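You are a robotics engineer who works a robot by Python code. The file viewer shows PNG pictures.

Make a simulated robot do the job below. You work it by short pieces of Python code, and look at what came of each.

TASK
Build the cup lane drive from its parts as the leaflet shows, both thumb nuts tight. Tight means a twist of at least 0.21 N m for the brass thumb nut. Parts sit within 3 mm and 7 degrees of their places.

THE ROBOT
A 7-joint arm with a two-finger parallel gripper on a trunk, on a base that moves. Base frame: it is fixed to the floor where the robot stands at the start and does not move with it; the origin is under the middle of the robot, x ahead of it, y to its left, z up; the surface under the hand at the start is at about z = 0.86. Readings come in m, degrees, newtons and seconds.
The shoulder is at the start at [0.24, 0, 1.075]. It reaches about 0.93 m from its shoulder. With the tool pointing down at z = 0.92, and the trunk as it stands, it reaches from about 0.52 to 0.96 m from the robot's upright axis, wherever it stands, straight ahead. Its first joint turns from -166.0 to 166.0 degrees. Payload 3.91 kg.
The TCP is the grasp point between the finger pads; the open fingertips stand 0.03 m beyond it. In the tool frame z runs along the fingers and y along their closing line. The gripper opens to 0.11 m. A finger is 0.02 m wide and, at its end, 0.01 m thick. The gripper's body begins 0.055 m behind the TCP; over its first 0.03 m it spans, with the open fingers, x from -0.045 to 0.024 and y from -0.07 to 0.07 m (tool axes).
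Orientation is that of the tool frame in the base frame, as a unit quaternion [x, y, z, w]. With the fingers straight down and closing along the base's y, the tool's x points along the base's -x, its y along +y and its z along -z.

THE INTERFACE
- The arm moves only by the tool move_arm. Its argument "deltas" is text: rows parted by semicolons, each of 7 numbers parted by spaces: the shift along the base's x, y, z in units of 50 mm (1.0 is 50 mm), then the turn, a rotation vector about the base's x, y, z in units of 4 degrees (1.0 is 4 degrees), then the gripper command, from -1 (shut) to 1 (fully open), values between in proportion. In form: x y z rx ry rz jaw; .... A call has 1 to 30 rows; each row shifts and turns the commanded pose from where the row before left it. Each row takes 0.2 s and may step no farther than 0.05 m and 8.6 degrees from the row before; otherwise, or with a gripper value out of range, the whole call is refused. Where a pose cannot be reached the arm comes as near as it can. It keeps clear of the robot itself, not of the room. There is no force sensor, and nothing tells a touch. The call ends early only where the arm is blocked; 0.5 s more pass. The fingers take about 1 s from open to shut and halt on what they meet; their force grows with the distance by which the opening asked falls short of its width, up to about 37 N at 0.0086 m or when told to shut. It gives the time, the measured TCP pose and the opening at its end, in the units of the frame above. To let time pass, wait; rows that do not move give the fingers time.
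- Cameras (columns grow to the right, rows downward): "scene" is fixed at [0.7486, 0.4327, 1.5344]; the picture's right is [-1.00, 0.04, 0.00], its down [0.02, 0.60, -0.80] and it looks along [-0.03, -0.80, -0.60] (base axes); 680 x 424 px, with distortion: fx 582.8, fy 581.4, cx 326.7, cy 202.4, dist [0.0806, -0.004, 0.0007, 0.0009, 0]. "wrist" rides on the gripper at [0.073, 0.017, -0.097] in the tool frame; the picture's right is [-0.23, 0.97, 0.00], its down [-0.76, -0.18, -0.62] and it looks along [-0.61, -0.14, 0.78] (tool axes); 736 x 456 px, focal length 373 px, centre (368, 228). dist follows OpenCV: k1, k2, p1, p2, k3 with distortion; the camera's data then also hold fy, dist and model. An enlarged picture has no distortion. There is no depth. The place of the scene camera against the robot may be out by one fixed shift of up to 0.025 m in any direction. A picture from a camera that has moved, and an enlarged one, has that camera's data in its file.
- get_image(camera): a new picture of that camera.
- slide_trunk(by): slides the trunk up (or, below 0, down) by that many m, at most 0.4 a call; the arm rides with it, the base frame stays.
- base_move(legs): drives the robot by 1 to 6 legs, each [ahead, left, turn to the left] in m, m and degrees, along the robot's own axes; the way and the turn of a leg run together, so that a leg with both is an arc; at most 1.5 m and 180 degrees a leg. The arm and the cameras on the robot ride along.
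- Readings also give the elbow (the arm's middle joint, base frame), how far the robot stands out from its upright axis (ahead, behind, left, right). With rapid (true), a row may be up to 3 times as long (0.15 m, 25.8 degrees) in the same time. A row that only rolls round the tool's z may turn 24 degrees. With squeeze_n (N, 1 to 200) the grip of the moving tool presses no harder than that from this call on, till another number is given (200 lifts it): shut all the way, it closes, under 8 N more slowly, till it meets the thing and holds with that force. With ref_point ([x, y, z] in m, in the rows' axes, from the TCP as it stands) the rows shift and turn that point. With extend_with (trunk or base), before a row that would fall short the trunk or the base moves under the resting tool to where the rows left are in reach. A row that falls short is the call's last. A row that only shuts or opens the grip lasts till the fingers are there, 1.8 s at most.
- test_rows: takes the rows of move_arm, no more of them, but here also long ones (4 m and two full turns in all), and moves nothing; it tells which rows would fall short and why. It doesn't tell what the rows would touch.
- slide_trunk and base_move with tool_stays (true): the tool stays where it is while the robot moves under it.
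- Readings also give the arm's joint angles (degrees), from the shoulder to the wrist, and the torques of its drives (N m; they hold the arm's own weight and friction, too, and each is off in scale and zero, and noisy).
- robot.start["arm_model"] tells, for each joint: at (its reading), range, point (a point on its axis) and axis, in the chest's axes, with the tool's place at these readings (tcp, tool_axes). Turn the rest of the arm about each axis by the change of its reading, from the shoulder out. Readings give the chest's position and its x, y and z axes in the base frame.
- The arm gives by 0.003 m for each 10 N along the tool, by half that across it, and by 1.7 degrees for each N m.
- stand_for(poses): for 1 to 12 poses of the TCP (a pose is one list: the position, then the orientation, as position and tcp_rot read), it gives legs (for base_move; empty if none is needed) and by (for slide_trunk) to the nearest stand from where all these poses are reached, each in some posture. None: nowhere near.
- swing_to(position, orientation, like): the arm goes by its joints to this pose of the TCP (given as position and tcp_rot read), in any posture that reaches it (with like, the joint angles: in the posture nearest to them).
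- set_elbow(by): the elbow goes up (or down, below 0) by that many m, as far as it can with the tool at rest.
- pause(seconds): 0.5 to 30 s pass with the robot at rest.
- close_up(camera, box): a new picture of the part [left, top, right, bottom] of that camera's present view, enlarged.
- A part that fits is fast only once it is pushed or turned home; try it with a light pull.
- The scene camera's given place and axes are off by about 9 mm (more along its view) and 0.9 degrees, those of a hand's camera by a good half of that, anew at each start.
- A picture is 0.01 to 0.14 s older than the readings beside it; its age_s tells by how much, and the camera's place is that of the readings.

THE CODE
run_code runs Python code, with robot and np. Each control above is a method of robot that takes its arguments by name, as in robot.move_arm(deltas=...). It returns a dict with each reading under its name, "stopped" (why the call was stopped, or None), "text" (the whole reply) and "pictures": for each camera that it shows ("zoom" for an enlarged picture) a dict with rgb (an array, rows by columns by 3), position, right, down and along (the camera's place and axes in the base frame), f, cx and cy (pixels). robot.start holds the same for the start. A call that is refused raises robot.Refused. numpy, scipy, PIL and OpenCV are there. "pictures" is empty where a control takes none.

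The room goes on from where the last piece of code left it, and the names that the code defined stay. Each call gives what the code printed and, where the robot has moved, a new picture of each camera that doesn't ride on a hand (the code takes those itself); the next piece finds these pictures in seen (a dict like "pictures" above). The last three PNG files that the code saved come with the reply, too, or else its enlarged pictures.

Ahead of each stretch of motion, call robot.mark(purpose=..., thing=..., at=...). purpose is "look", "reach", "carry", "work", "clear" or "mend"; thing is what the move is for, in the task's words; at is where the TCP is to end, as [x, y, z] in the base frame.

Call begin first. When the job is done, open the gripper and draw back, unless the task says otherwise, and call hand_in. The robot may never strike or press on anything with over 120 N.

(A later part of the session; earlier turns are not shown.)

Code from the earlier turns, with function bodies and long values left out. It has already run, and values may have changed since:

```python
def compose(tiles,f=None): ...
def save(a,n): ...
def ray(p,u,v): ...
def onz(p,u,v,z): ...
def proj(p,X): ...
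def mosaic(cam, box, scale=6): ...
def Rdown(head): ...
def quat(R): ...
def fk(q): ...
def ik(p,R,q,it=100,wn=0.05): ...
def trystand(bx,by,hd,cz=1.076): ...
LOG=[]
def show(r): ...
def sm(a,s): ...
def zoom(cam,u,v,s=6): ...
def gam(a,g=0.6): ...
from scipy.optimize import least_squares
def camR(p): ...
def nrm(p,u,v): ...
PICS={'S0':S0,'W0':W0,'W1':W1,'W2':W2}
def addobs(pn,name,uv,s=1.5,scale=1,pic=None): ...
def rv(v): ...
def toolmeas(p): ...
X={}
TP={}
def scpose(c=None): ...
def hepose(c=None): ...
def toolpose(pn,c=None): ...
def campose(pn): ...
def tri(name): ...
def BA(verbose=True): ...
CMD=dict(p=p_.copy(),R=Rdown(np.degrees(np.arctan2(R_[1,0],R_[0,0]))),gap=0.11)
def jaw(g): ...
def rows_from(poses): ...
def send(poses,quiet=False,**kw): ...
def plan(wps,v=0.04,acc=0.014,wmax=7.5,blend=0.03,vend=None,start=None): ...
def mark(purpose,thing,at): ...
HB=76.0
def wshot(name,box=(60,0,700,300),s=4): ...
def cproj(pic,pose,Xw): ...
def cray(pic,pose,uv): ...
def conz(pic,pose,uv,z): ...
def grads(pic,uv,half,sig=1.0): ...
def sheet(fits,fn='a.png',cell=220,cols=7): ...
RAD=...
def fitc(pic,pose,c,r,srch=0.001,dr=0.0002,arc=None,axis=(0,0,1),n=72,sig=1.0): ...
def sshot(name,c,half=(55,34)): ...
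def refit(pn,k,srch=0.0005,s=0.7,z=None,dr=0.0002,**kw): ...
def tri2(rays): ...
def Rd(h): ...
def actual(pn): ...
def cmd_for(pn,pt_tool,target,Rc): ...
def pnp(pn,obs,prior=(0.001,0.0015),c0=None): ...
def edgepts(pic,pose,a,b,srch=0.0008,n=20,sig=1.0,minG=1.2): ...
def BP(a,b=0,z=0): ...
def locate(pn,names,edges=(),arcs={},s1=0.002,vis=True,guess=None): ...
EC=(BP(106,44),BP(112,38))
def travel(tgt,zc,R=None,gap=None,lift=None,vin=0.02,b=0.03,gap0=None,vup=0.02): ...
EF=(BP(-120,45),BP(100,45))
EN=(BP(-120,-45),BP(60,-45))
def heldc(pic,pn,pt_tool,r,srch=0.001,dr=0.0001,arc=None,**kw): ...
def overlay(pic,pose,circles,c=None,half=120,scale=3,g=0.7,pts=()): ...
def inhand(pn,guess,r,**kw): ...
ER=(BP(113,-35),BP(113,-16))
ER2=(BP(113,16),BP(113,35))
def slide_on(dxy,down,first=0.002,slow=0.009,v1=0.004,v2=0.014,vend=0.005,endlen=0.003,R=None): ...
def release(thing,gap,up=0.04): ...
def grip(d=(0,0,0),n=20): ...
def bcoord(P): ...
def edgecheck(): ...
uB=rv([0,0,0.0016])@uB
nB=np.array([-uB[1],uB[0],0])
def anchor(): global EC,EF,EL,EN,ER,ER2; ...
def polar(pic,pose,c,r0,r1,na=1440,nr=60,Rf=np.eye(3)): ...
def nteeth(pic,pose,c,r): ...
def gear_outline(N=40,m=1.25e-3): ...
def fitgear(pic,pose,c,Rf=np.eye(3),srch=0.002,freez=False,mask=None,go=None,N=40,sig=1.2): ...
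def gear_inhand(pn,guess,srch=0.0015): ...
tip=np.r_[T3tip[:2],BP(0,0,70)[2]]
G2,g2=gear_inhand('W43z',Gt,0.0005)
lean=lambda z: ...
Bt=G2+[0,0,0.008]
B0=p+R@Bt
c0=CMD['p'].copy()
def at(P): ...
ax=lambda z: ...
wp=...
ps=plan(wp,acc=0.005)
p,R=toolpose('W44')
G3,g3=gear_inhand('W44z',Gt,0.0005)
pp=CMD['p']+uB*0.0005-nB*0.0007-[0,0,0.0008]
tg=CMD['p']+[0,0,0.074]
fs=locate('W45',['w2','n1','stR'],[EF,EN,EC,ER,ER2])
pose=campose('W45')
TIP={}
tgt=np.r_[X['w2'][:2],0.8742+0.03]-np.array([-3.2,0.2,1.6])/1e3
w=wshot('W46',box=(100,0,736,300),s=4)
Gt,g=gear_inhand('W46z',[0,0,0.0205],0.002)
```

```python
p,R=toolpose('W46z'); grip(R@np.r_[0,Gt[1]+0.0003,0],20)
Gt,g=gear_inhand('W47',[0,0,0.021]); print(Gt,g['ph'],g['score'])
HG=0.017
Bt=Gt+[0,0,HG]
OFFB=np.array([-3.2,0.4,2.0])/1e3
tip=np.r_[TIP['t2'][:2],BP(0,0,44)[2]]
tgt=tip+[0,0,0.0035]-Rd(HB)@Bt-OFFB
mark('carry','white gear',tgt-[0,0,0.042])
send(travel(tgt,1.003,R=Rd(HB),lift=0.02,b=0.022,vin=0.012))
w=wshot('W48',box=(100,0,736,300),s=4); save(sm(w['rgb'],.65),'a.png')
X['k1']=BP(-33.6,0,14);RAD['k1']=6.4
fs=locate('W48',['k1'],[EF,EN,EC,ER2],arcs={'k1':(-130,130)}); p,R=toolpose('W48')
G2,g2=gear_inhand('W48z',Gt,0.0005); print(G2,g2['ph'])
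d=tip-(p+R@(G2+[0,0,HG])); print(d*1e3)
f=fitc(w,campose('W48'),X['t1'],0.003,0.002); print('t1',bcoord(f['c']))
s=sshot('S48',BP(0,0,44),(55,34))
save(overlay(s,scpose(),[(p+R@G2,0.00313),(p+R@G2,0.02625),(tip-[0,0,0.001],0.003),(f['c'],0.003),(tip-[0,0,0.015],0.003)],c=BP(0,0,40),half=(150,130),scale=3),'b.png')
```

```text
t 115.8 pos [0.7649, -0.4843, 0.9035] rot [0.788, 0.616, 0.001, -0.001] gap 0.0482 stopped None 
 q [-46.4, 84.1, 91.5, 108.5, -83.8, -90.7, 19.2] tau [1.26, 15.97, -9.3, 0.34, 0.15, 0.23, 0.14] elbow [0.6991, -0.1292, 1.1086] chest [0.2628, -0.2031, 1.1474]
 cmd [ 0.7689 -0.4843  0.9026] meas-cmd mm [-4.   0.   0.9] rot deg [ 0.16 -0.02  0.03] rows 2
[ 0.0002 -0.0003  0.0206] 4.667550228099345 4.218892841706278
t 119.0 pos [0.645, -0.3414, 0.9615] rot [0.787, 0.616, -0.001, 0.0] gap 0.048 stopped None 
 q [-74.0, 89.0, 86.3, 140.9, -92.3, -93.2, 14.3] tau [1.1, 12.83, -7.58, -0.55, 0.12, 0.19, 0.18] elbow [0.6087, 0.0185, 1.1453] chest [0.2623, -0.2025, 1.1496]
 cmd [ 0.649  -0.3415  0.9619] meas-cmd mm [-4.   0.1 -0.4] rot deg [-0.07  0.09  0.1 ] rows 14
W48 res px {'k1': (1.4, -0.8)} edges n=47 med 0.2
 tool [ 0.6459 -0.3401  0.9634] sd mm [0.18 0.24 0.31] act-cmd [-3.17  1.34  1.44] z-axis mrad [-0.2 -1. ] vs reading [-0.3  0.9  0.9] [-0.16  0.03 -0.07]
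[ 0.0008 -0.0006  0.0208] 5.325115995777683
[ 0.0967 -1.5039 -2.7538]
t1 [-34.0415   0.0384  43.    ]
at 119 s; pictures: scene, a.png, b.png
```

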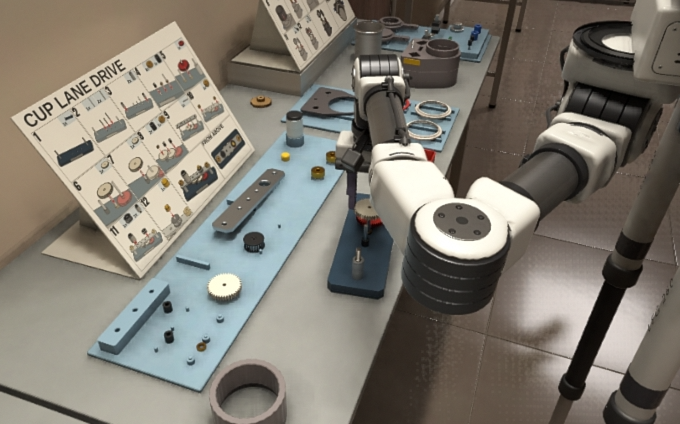

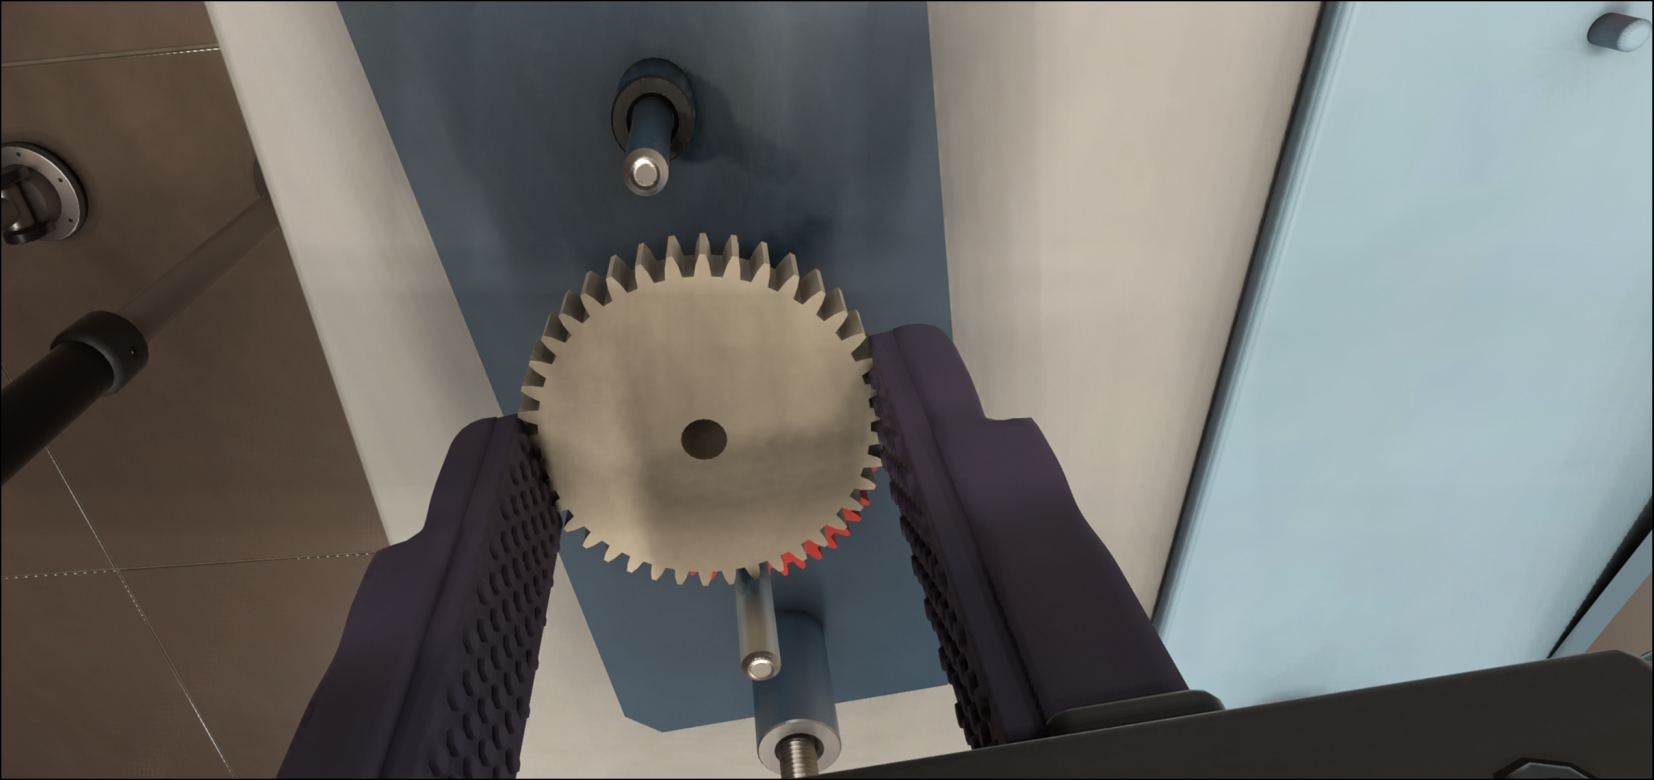

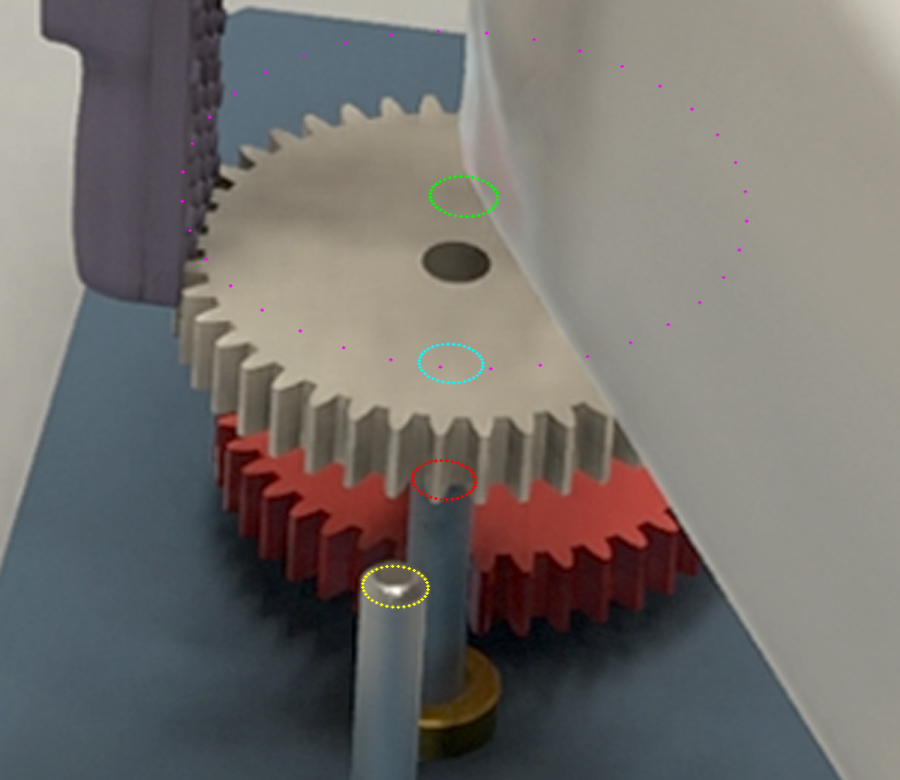

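```python
pose=campose('W48')
fw=fitc(w,pose,conz(w,pose,np.array([704,439])/.65,0.935),0.00313,0.0005,0.0003)
fs_=fitc(s,scpose(),conz(s,scpose(),cproj(s,scpose(),BP(0,0,40))+(np.array([456,262])/3-[150,130]),0.935),0.00313,0.0005)
E,e=tri2([(pose[0],cray(w,pose,fw['uv'])),(scpose()[0],cray(s,scpose(),fs_['uv']))]); print(bcoord(E),e,R.T@(E-p))
G3,g3=gear_inhand('W48y',R.T@(E-p),0.001); print(G3,g3['ph'],g3['score'],bcoord(p+R@G3))
sheet([('g',g3),('g47',g)],'a.png',cell=700)
Z=zoom('scene',366,222); save(sm(gam(Z['rgb'],.5),2.2)[100:800,300:1200],'b.png')
print(LOG[-1]['joint torques'])
```

```text
[-0.4774  0.0436 55.5237] [np.float64(0.07), np.float64(0.07)] [ 0.0001 -0.0002  0.029 ]
[ 0.0002 -0.0002  0.0287] 5.280754247929457 5.582799756030557 [-0.661   0.0155 55.886 ]
[1.1, 12.83, -7.58, -0.55, 0.12, 0.19, 0.18]
at 119 s; pictures: a.png, b.png
```

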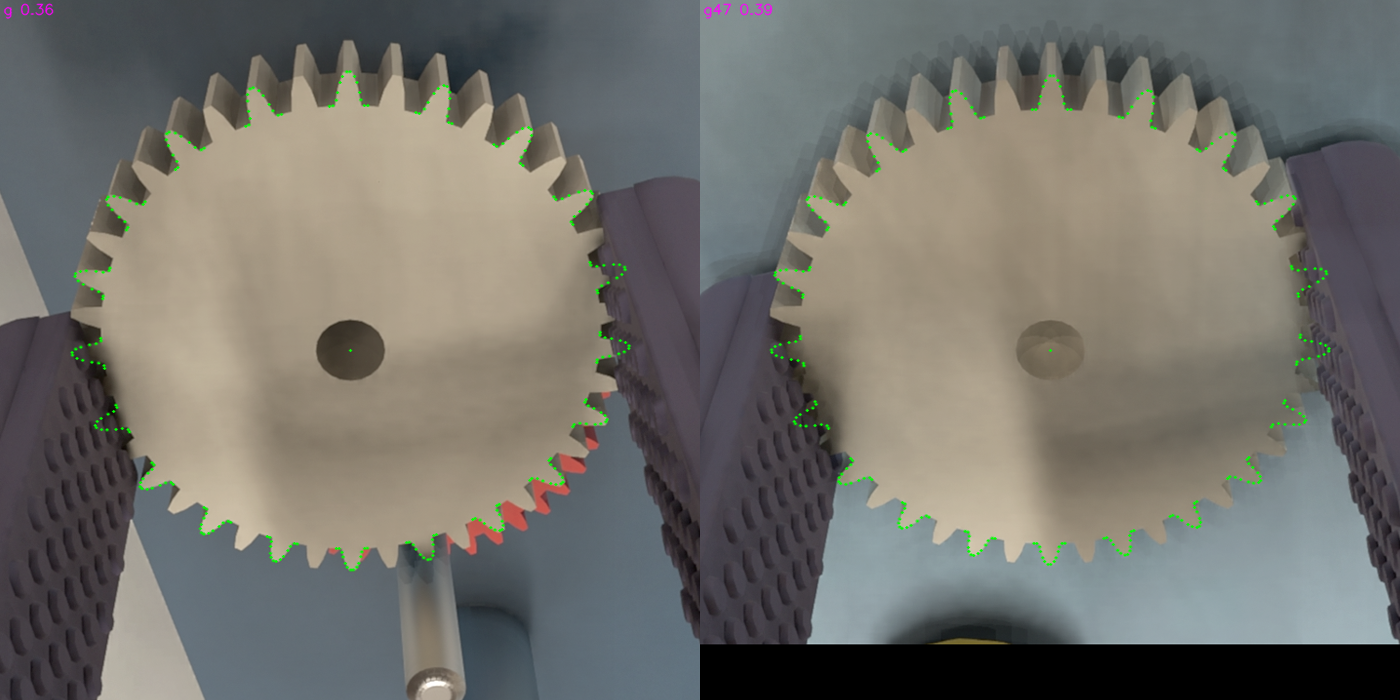

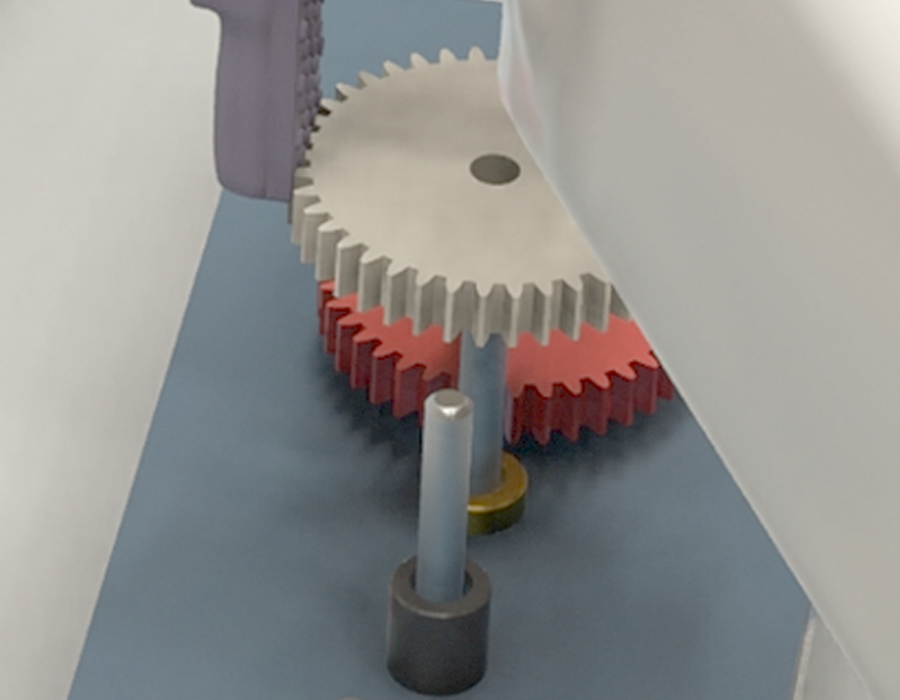

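```python
B0=p+R@(G3+[0,0,HG+0.0001]); c0=CMD['p'].copy(); print(bcoord(B0))
wp=[dict(p=at(BP(-0.2,0,33)),b=0.002,v=0.008),dict(p=at(BP(-0.2,0,15)),b=0,v=0.012),dict(p=at(BP(-0.2,0,4.3)),v=0.004)]
send(plan(wp,acc=0.005))
w=wshot('W49',box=(100,0,736,300),s=3); save(sm(w['rgb'],.8),'a.png')
fs=locate('W49',['k1'],[EF,EN],arcs={'k1':(-130,130)}); p,R=toolpose('W49')
fw=fitc(w,campose('W49'),p+R@G3,0.0031,0.002); 
G4,g4=gear_inhand('W49z',G3,0.001); print(G4,g4['ph'],g4['score'],bcoord(p+R@G4))
s=sshot('S49',BP(0,0,20),(55,34)); save(sm(gam(s['rgb']),1.8),'b.png')
```

```text
[-0.6439  0.0168 38.786 ]
t 120.8 pos [0.6441, -0.3417, 0.9278] rot [0.787, 0.616, -0.001, 0.0] gap 0.048 stopped None 
 q [-74.0, 86.6, 92.0, 140.8, -86.4, -91.4, 14.4] tau [0.71, 12.34, -7.2, 0.02, 0.09, 0.24, 0.13] elbow [0.6057, 0.0169, 1.1233] chest [0.2622, -0.2024, 1.1497]
 cmd [ 0.6489 -0.3419  0.9275] meas-cmd mm [-4.8  0.2  0.3] rot deg [-0.07  0.09  0.1 ] rows 7
W49 res px {'k1': (0.1, -0.1)} edges n=17 med 0.6
 tool [ 0.6458 -0.341   0.9297] sd mm [0.12 0.13 0.29] act-cmd [-3.07  0.86  2.2 ] z-axis mrad [-1.  -0.4] vs reading [-0.2  0.7  0.1] [0.01 0.01 0.04]
[ 0.0001 -0.0002  0.0288] 5.300555486825368 5.634306559872027 [ 0.3219  0.1655 21.9827]
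at 121 s; pictures: scene, a.png, b.png
```

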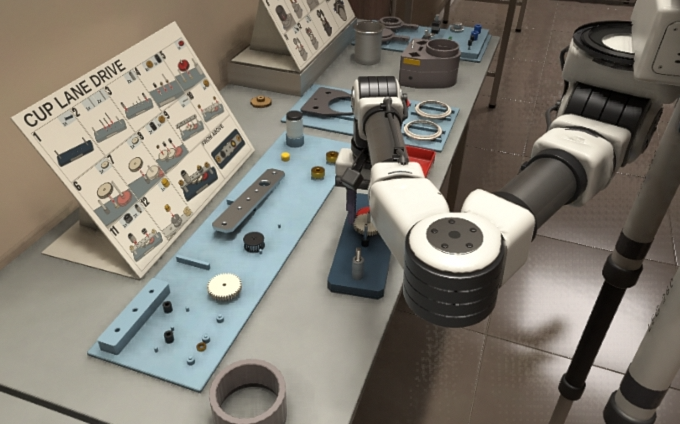

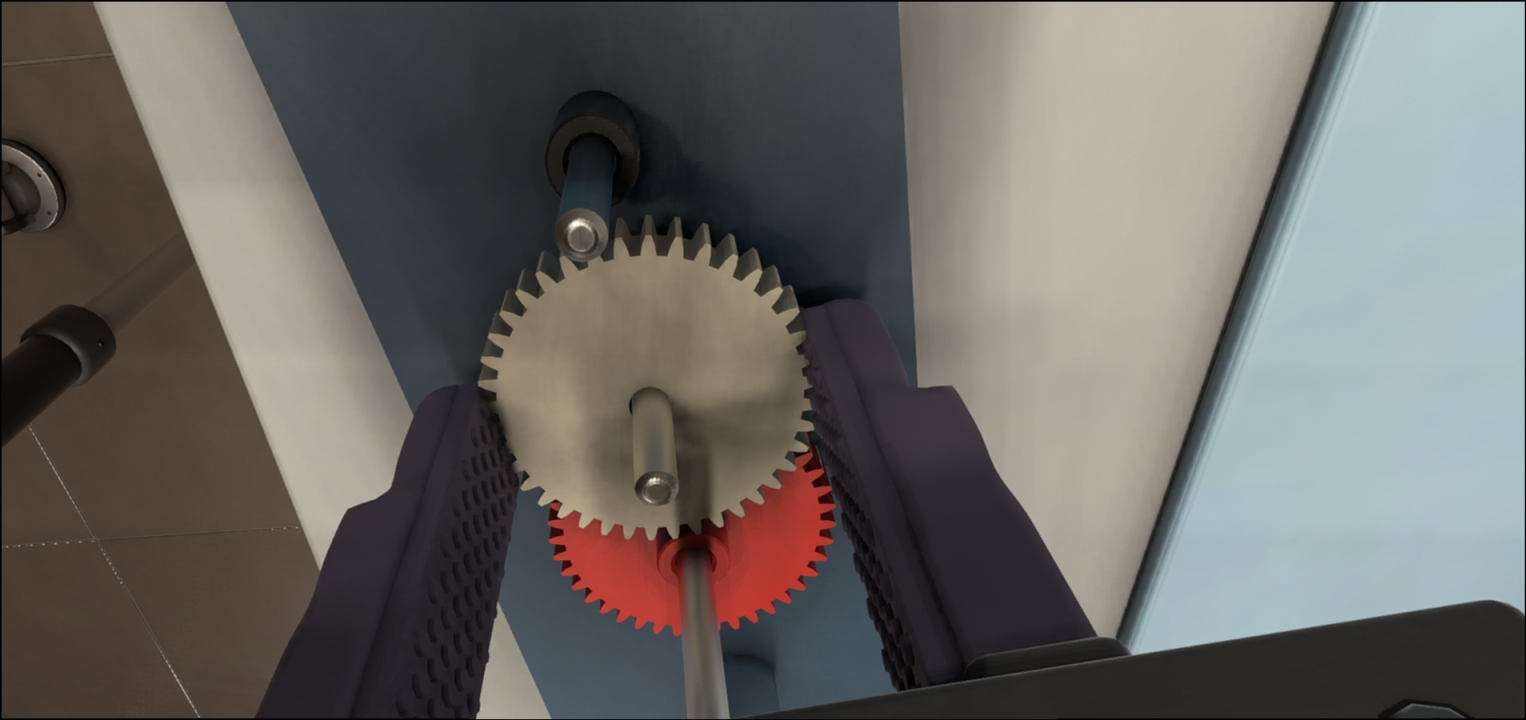

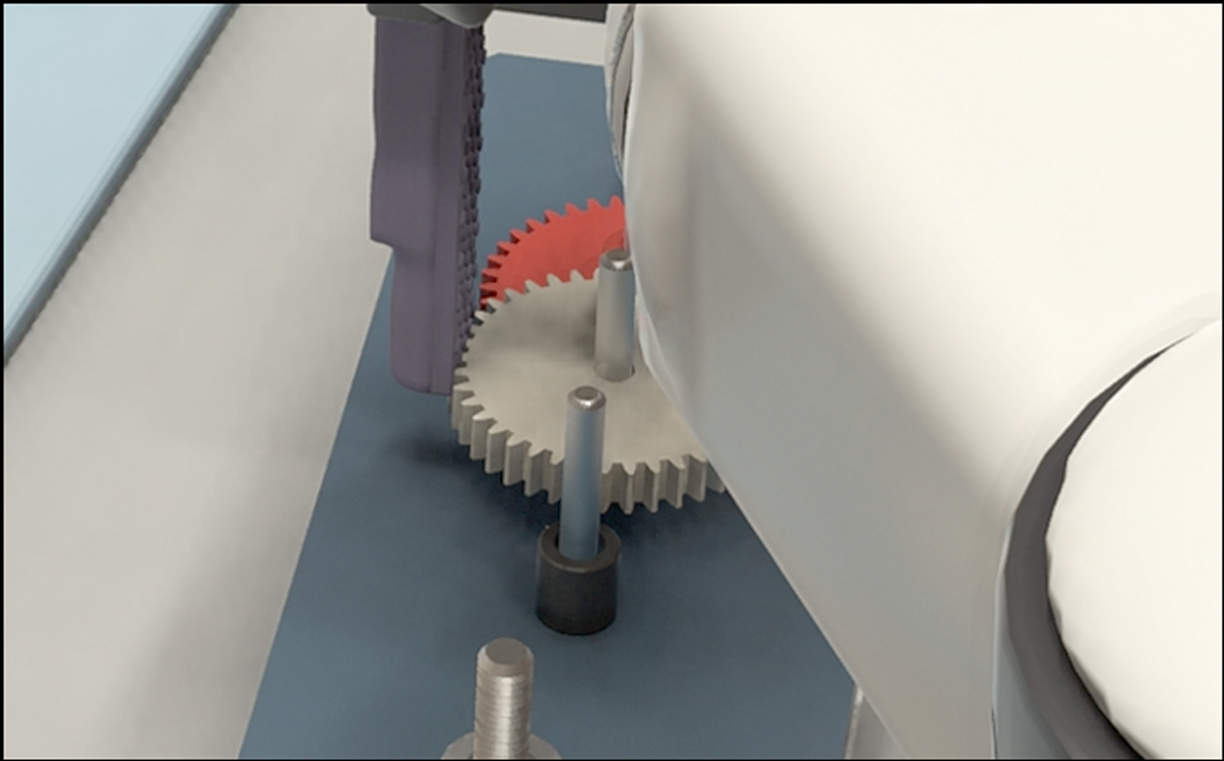

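```python
release('white gear',0.062)
tgt=np.r_[X['w1'][:2],0.8740+0.03]-np.array([-3.1,0.2,1.6])/1e3
mark('reach','white gear',tgt)
send(travel(tgt,0.975,R=Rd(HB),lift=0.026,vup=0.03,vin=0.018))
w=wshot('W50',box=(100,0,736,300),s=4); save(sm(w['rgb'],.65),'a.png')
Gt,g=gear_inhand('W50z',[0,0,0.0205],0.002); print(Gt,g['ph'],g['score'])
s=sshot('S50',X['w2'],(55,34)); save(s['rgb'],'b.png')
```

```text
t 125.0 pos [0.8786, -0.2148, 0.9032] rot [0.787, 0.616, -0.001, 0.0] gap 0.0621 stopped None 
 q [-74.6, 82.8, 91.2, 97.7, -82.8, -89.9, 58.1] tau [0.57, 17.55, -9.33, 0.22, 0.18, 0.32, 0.21] elbow [0.5997, 0.0178, 1.1143] chest [0.2625, -0.2031, 1.1587]
 cmd [ 0.8821 -0.2155  0.9024] meas-cmd mm [-3.5  0.7  0.8] rot deg [-0.07  0.09  0.1 ] rows 15
[-0.0002 -0.0001  0.0207] 6.058102552632056 5.804205563930577
at 125 s; pictures: scene, a.png, b.png
```

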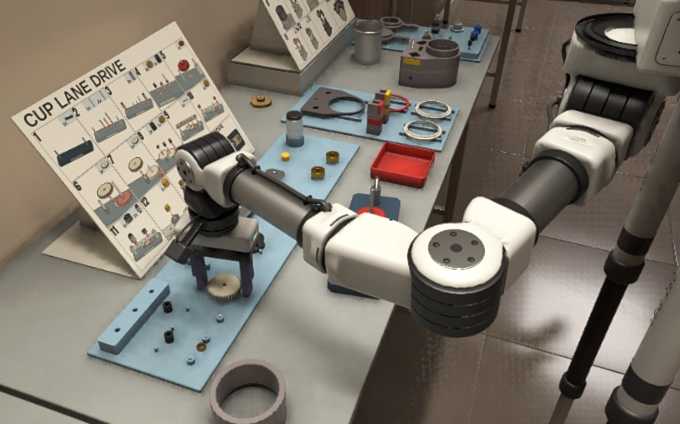

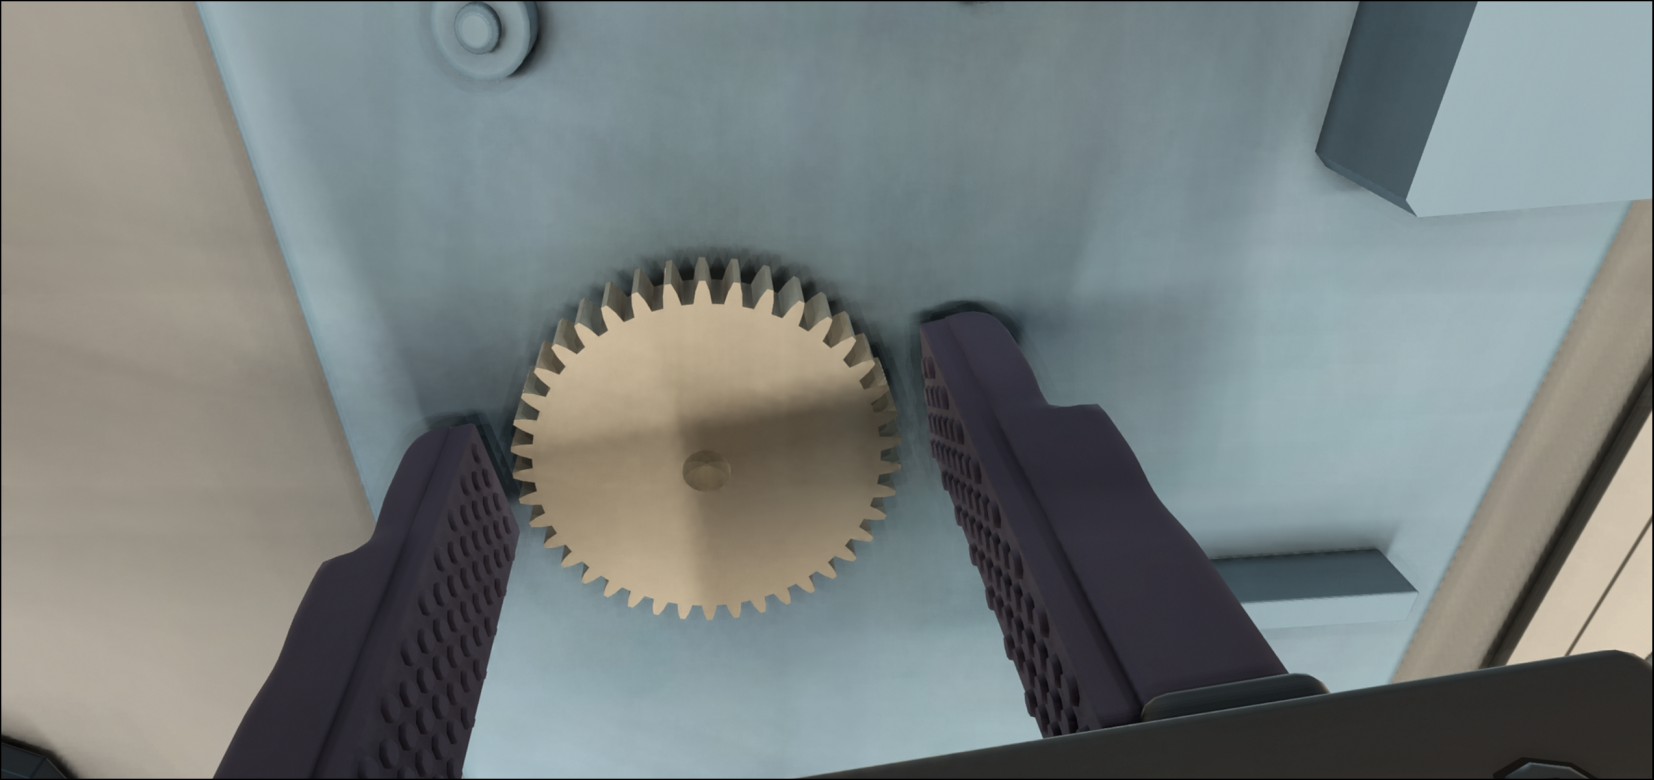

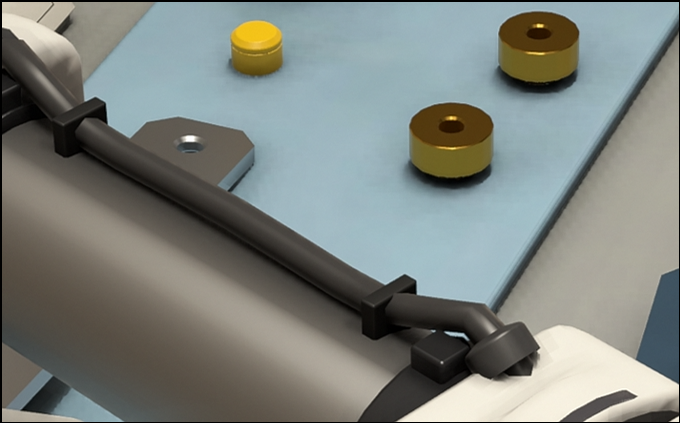

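```python
grip([0,0,-0.0042],30)
Gt,g=gear_inhand('W51',[0,0,0.0172]); print(Gt,g['ph'],g['score'])
tip=BP(-34.0,0.04,44)
mark('carry','white gear',BP(-33.6,0,31)+[0,0,Gt[2]])
p0=CMD['p'].copy()
send(plan([dict(p=p0+[0,0,0.003],v=0.002,b=0),dict(p=p0+[0,0,0.03],v=0.02)]))
def gear_search(pn,zs):
    PICS[pn]=compose(mosaic('wrist',[255,60,500,260],4)); PICS[pn]['cmd']=dict(CMD); p,R=toolpose(pn); Rf=R@np.diag([1,-1,-1.])
    def mask(W): t=(W-p)@R; return (t[:,1]<0.021)&(t[:,1]>-0.024)
    gs=[fitgear(PICS[pn],campose(pn),p+R@np.array([0,-0.0002,z]),Rf,0.00075,freez=True,mask=mask) for z in zs]
    g=max(gs,key=lambda a:a['score']); return R.T@(g['c']-p),g
G2,g2=gear_search('W52',np.arange(0.016,0.031,0.002)); print(G2,g2['ph'],g2['score'])
save(PICS['W52']['rgb'],'a.png')
```

```text
t 126.4 pos [0.8786, -0.2152, 0.8984] rot [0.787, 0.616, -0.001, 0.0] gap 0.0483 stopped None 
 q [-74.6, 82.4, 91.5, 97.6, -82.3, -89.6, 58.2] tau [0.68, 18.14, -9.57, 0.43, 0.09, 0.19, 0.17] elbow [0.6064, 0.0196, 1.1143] chest [0.2626, -0.2031, 1.1587]
 cmd [ 0.8821 -0.2155  0.8982] meas-cmd mm [-3.5  0.3  0.2] rot deg [-0.07  0.09  0.1 ] rows 3
[-0.0005 -0.0003  0.016 ] 6.02672401440263 5.235614645780781
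t 127.8 pos [0.8772, -0.2165, 0.9296] rot [0.787, 0.616, -0.001, 0.0] gap 0.0483 stopped None 
 q [-74.6, 84.3, 88.6, 98.4, -84.6, -92.3, 57.7] tau [1.29, 18.51, -9.64, 0.02, 0.1, 0.14, 0.13] elbow [0.6029, 0.019, 1.1247] chest [0.2626, -0.2031, 1.1587]
 cmd [ 0.8821 -0.2155  0.9282] meas-cmd mm [-4.9 -1.   1.4] rot deg [-0.07  0.09  0.1 ] rows 5
[-0.0005 -0.0003  0.016 ] 6.03074540720115 4.898615657724742
at 128 s; pictures: scene, a.png
```

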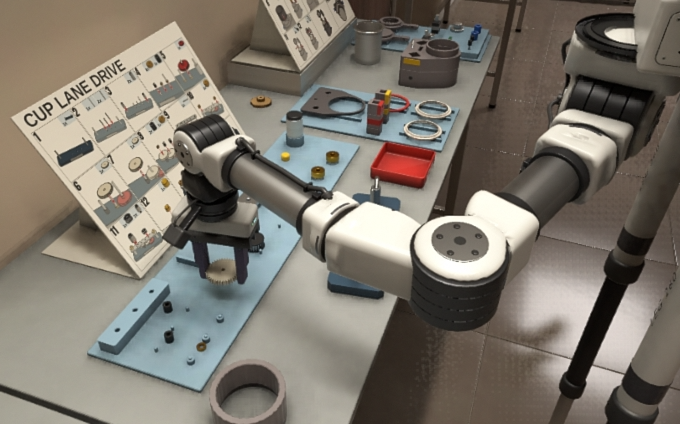

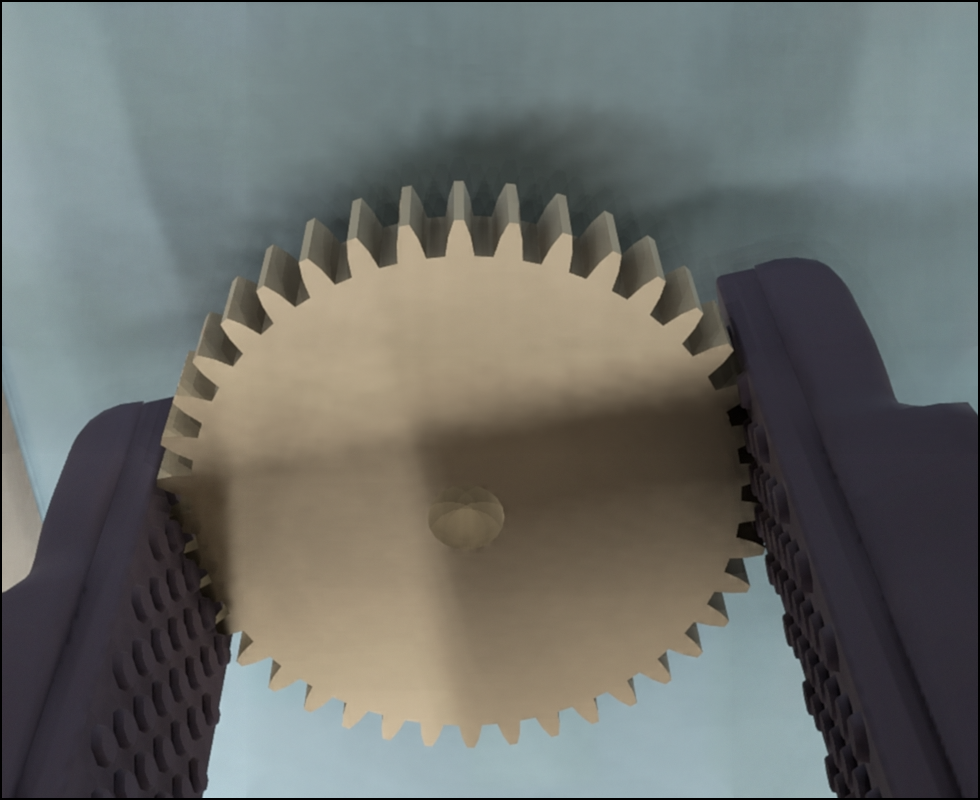

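```python
Bt=G2+[0,0,HG]; OFFB=np.array([-3.1,0.9,1.7])/1e3
tgt=tip+[0,0,0.006]-Rd(HB)@Bt-OFFB
send(travel(tgt,0.99,R=Rd(HB),b=0.035,vin=0.014))
w=wshot('W53',box=(100,0,736,300),s=4); save(sm(w['rgb'],.65),'a.png')
G3,g3=gear_search('W53z',np.arange(0.016,0.031,0.002)); print(G3,g3['ph'],g3['score'])
s=sshot('S53',BP(-33.6,0,44),(55,34)); save(sm(s['rgb'],1.5),'b.png')
```

```text
t 130.9 pos [0.6532, -0.3081, 0.961] rot [0.787, 0.616, -0.001, 0.0] gap 0.0483 stopped None 
 q [-80.2, 87.0, 84.9, 141.0, -92.1, -95.6, 20.5] tau [0.53, 12.9, -7.38, -0.37, 0.2, 0.25, 0.15] elbow [0.576, 0.0446, 1.1298] chest [0.2626, -0.2019, 1.1467]
 cmd [ 0.6573 -0.308   0.9602] meas-cmd mm [-4.1 -0.1  0.8] rot deg [-0.07  0.09  0.1 ] rows 13
[-0.0005 -0.0003  0.016 ] 6.03039043034668 5.750065360261994
at 131 s; pictures: scene, a.png, b.png
```

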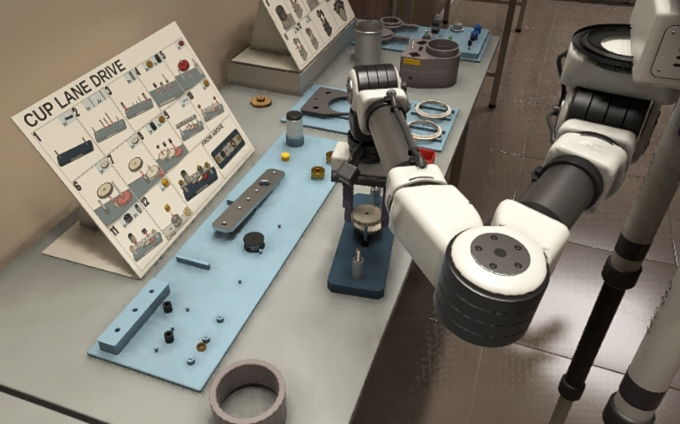

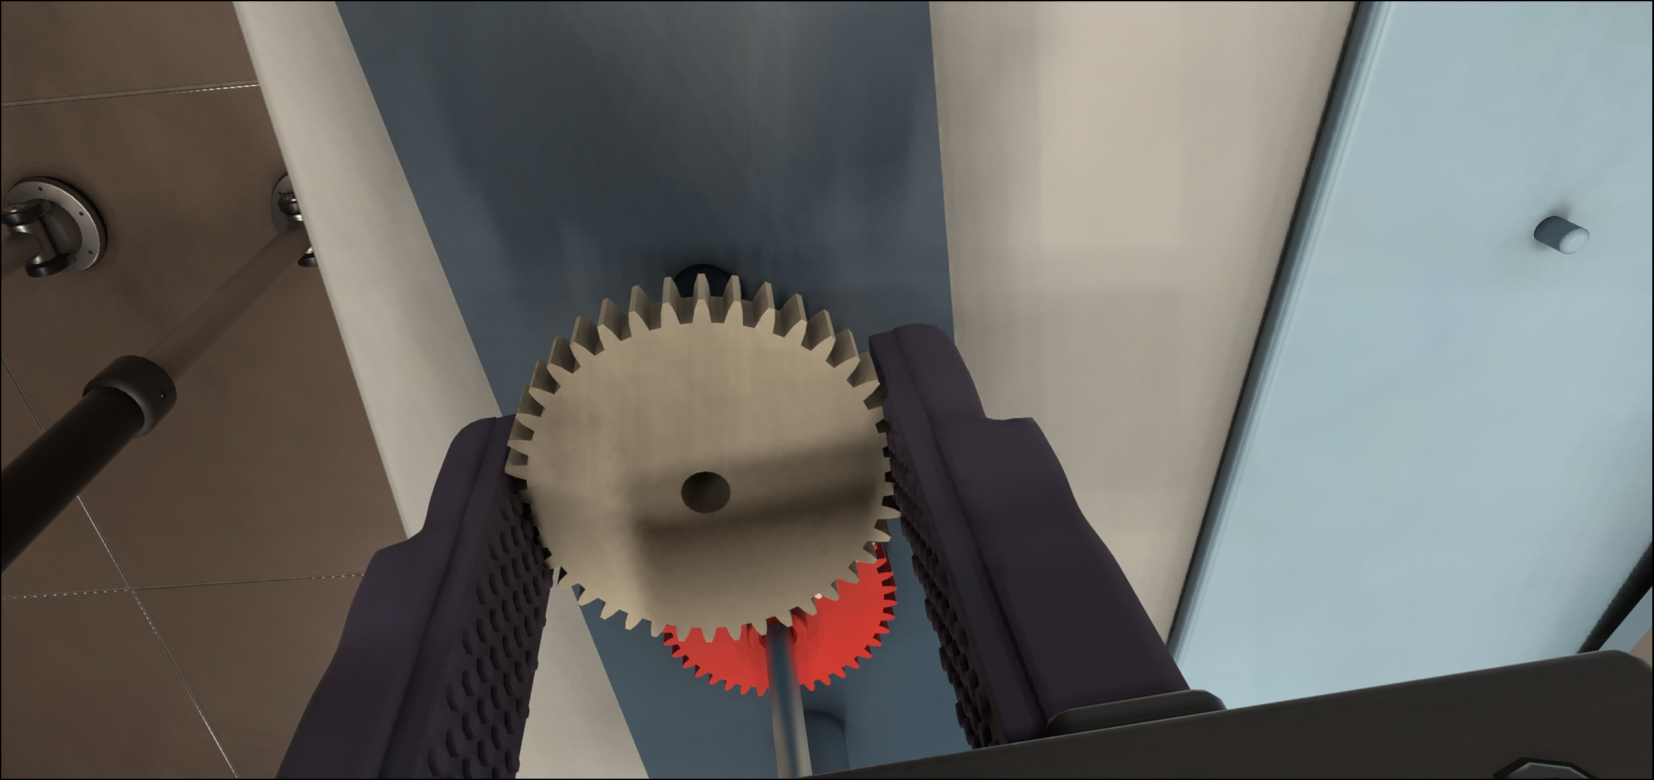

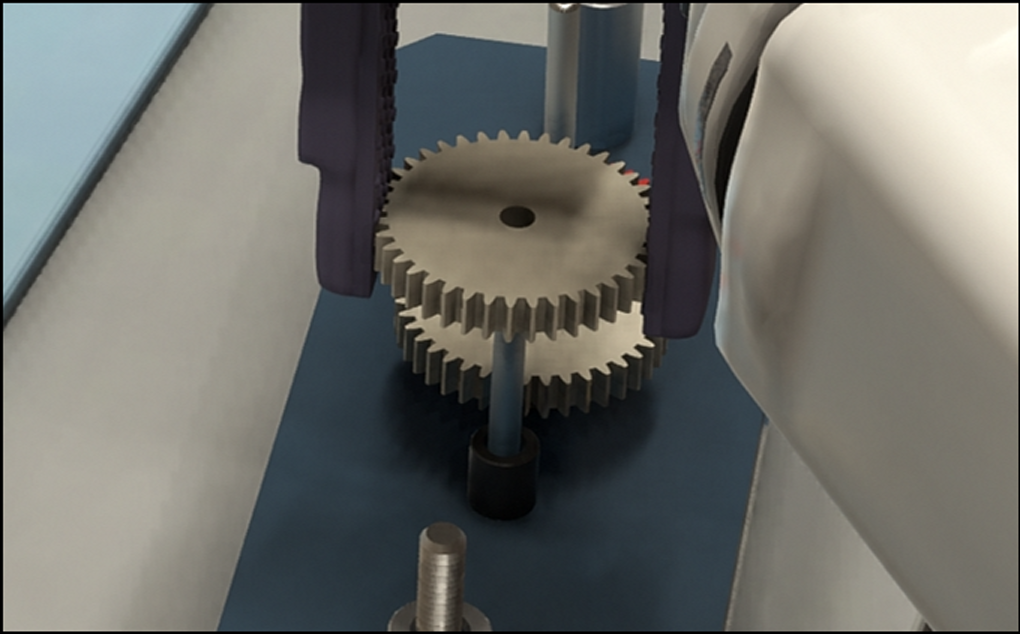

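```python
def locate(pn,names,edges=(),arcs={},s1=0.002,spts=(),extra=(),prior=(0.001,0.0015)):
    pic=PICS[pn]; sc=scpose()
    for it,sr in enumerate([s1,0.0005]):
        pose=campose(pn);obs=[];fs=[]
        for k in names:
            uv=cproj(pic,pose,X[k]);H,W=pic['rgb'].shape[:2]
            if not(0<uv[0]<W and 0<uv[1]<H): continue
            f=fitc(pic,pose,X[k],RAD[k]/1e3,sr,0.0001,arc=arcs.get(k)); fs.append((k,f)); obs.append((X[k],nrm(pic,*f['uv']),1.0/pic['f']))
        obs+=list(extra)
        ln=[]
        for a,b in edges:
            e=edgepts(pic,pose,a,b,sr)
            if len(e): ln.append((np.array(a),np.array(b),np.array([np.r_[nrm(pic,*q),1] for q in e])))
        p0,R0_=toolmeas(pic);hp,hR=hepose()
        def res(d):
            R=rv(d[3:])@R0_;c=p0+d[:3]+R@hp;Rc=R@hR; out=[d[:3]/prior[0],d[3:]/prior[1]]
            for Xw,nn,s in obs: q=(Xw-c)@Rc; out.append((q[:2]/q[2]-nn)/s)
            for pt,nn in spts: q=(p0+d[:3]+R@pt-sc[0])@sc[1]; out.append((q[:2]/q[2]-nn)*3500/0.7)
            for a,b,e in ln:
                l=np.cross((a-c)@Rc,(b-c)@Rc);l/=np.linalg.norm(l[:2]); out.append(e@l*pic['f']/2.5)
            return np.concatenate(out)
        s=least_squares(res,TP.get(pn,np.zeros(6)),loss='soft_l1',f_scale=2,x_scale=0.001)
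        s=least_squares(res,s.x,loss='cauchy',f_scale=3 if it==0 else 2,x_scale=0.001); TP[pn]=s.x
    sg=np.sqrt(np.diag(np.linalg.inv(s.jac.T@s.jac))); m=len(obs)+len(spts)
    rr=s.fun[6:6+2*m].reshape(-1,2); le=s.fun[6+2*m:]*2.5
    p,R=toolpose(pn)
    print(pn,'res',{k:tuple(float(a) for a in e.round(1)) for k,e in zip([k for k,_ in fs]+['x%d'%i for i in range(9)],rr)},'edges n=%d med %.1f'%(len(le),np.median(abs(le)) if len(le) else 0))
    print(' tool',p,'sd mm',(sg[:3]*1e3).round(2),'act-cmd',((p-pic['cmd']['p'])*1e3).round(2),'z-axis mrad',(R[:2,2]*1e3).round(1),'vs reading',(s.x[:3]*1e3).round(1),np.degrees(s.x[3:]).round(2))
    return fs
p,R=toolpose('W53'); fb=fitc(s,scpose(),p+R@G3,0.00313,0.002)
X['k1b']=BP(-33.6,0,0.3);RAD['k1b']=6.5; X['pegR']=np.r_[0.8006,-0.3743,0.8733]
fs=locate('W53',['k1b'],[EF,EN],arcs={'k1b':(-55,55)},spts=[(G3,nrm(s,*fb['uv']))],extra=[(X['pegR'],nrm(w,1574/.65,240/.65),5/w['f'])])
p,R=toolpose('W53'); B0=p+R@(G3+[0,0,HG]); print(bcoord(B0),(tip-B0)*1e3)
save(overlay(s,scpose(),[(p+R@G3,0.00313),(BP(-33.9,0,28),0.003),(BP(-33.6,0,14),0.0065),(BP(-33.6,0,0),0.0065)],c=BP(-33.6,0,35),half=(110,140),scale=3),'b.png')
```

```text
W53 res {'k1b': (0.0, -0.4), 'x0': (-1.4, 0.8), 'x1': (0.3, 0.2)} edges n=24 med 0.4
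 tool [ 0.6542 -0.3072  0.9623] sd mm [0.13 0.19 0.21] act-cmd [-3.11  0.77  2.15] z-axis mrad [-3.1  1. ] vs reading [ 0.8  0.4 -1.2] [-0.01  0.03  0.  ]
[-33.8666  -0.0432  50.5022] [ 0.1129  0.1094 -6.5022]
at 131 s; pictures: b.png
```

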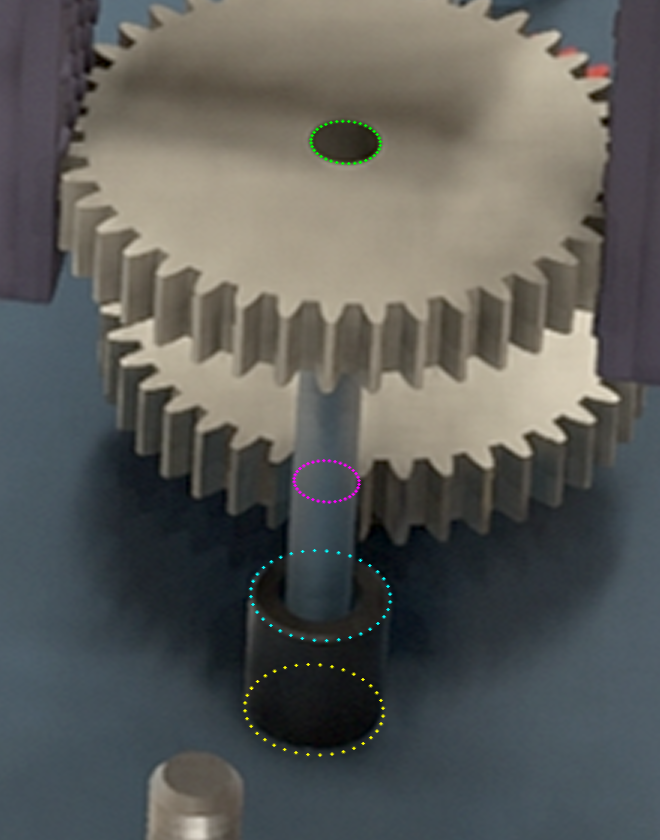

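```python
c0=CMD['p'].copy()
wp=[dict(p=at(BP(-33.9,0.05,46)),b=0.001,v=0.005),dict(p=at(BP(-33.9,0.05,39)),b=0.001,v=0.003),dict(p=at(BP(-33.7,0,24)),b=0,v=0.01),dict(p=at(BP(-33.7,0,13.5)),v=0.004)]
send(plan(wp,acc=0.005))
w=wshot('W54',box=(100,0,736,300),s=3); save(sm(w['rgb'],.8),'a.png')
G4,g4=gear_inhand('W54z',G3,0.0005); print(G4,g4['ph'],g4['score'])
s=sshot('S54',BP(-33.6,0,25),(55,34))
fs=locate('W54',[],[EF,EN]); p,R=toolpose('W54'); print(bcoord(p+R@G4))
gs=fitgear(s,scpose(),BP(-33.6,0,31),srch=0.001); print('scene',bcoord(gs['c']))
save(overlay(s,scpose(),[(BP(-33.6,0,31),0.02625),(BP(-33.6,0,43),0.003)],c=BP(-33.6,0,25),half=(150,140),scale=3),'b.png')
```

```text
t 133.2 pos [0.6549, -0.3077, 0.9247] rot [0.787, 0.616, -0.001, 0.0] gap 0.0483 stopped None 
 q [-80.6, 84.4, 91.2, 140.8, -85.6, -93.6, 21.1] tau [1.19, 12.22, -7.18, -0.67, 0.21, 0.29, 0.21] elbow [0.5764, 0.0413, 1.1102] chest [0.2625, -0.2018, 1.1468]
 cmd [ 0.6573 -0.3082  0.9231] meas-cmd mm [-2.4  0.5  1.6] rot deg [-0.07  0.09  0.1 ] rows 10
[-0.0005 -0.0003  0.016 ] 6.023831493154516 5.027198069023402
W54 res {} edges n=18 med 0.3
 tool [ 0.6548 -0.3091  0.9259] sd mm [0.27 0.99 0.26] act-cmd [-2.53 -0.97  2.76] z-axis mrad [-3.  1.] vs reading [ 0.7 -0.1 -0.1] [-0.01 -0.   -0.04]
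[-32.149    1.027   31.0882]
scene [-33.6672   1.0293  31.    ]
at 133 s; pictures: scene, a.png, b.png
```

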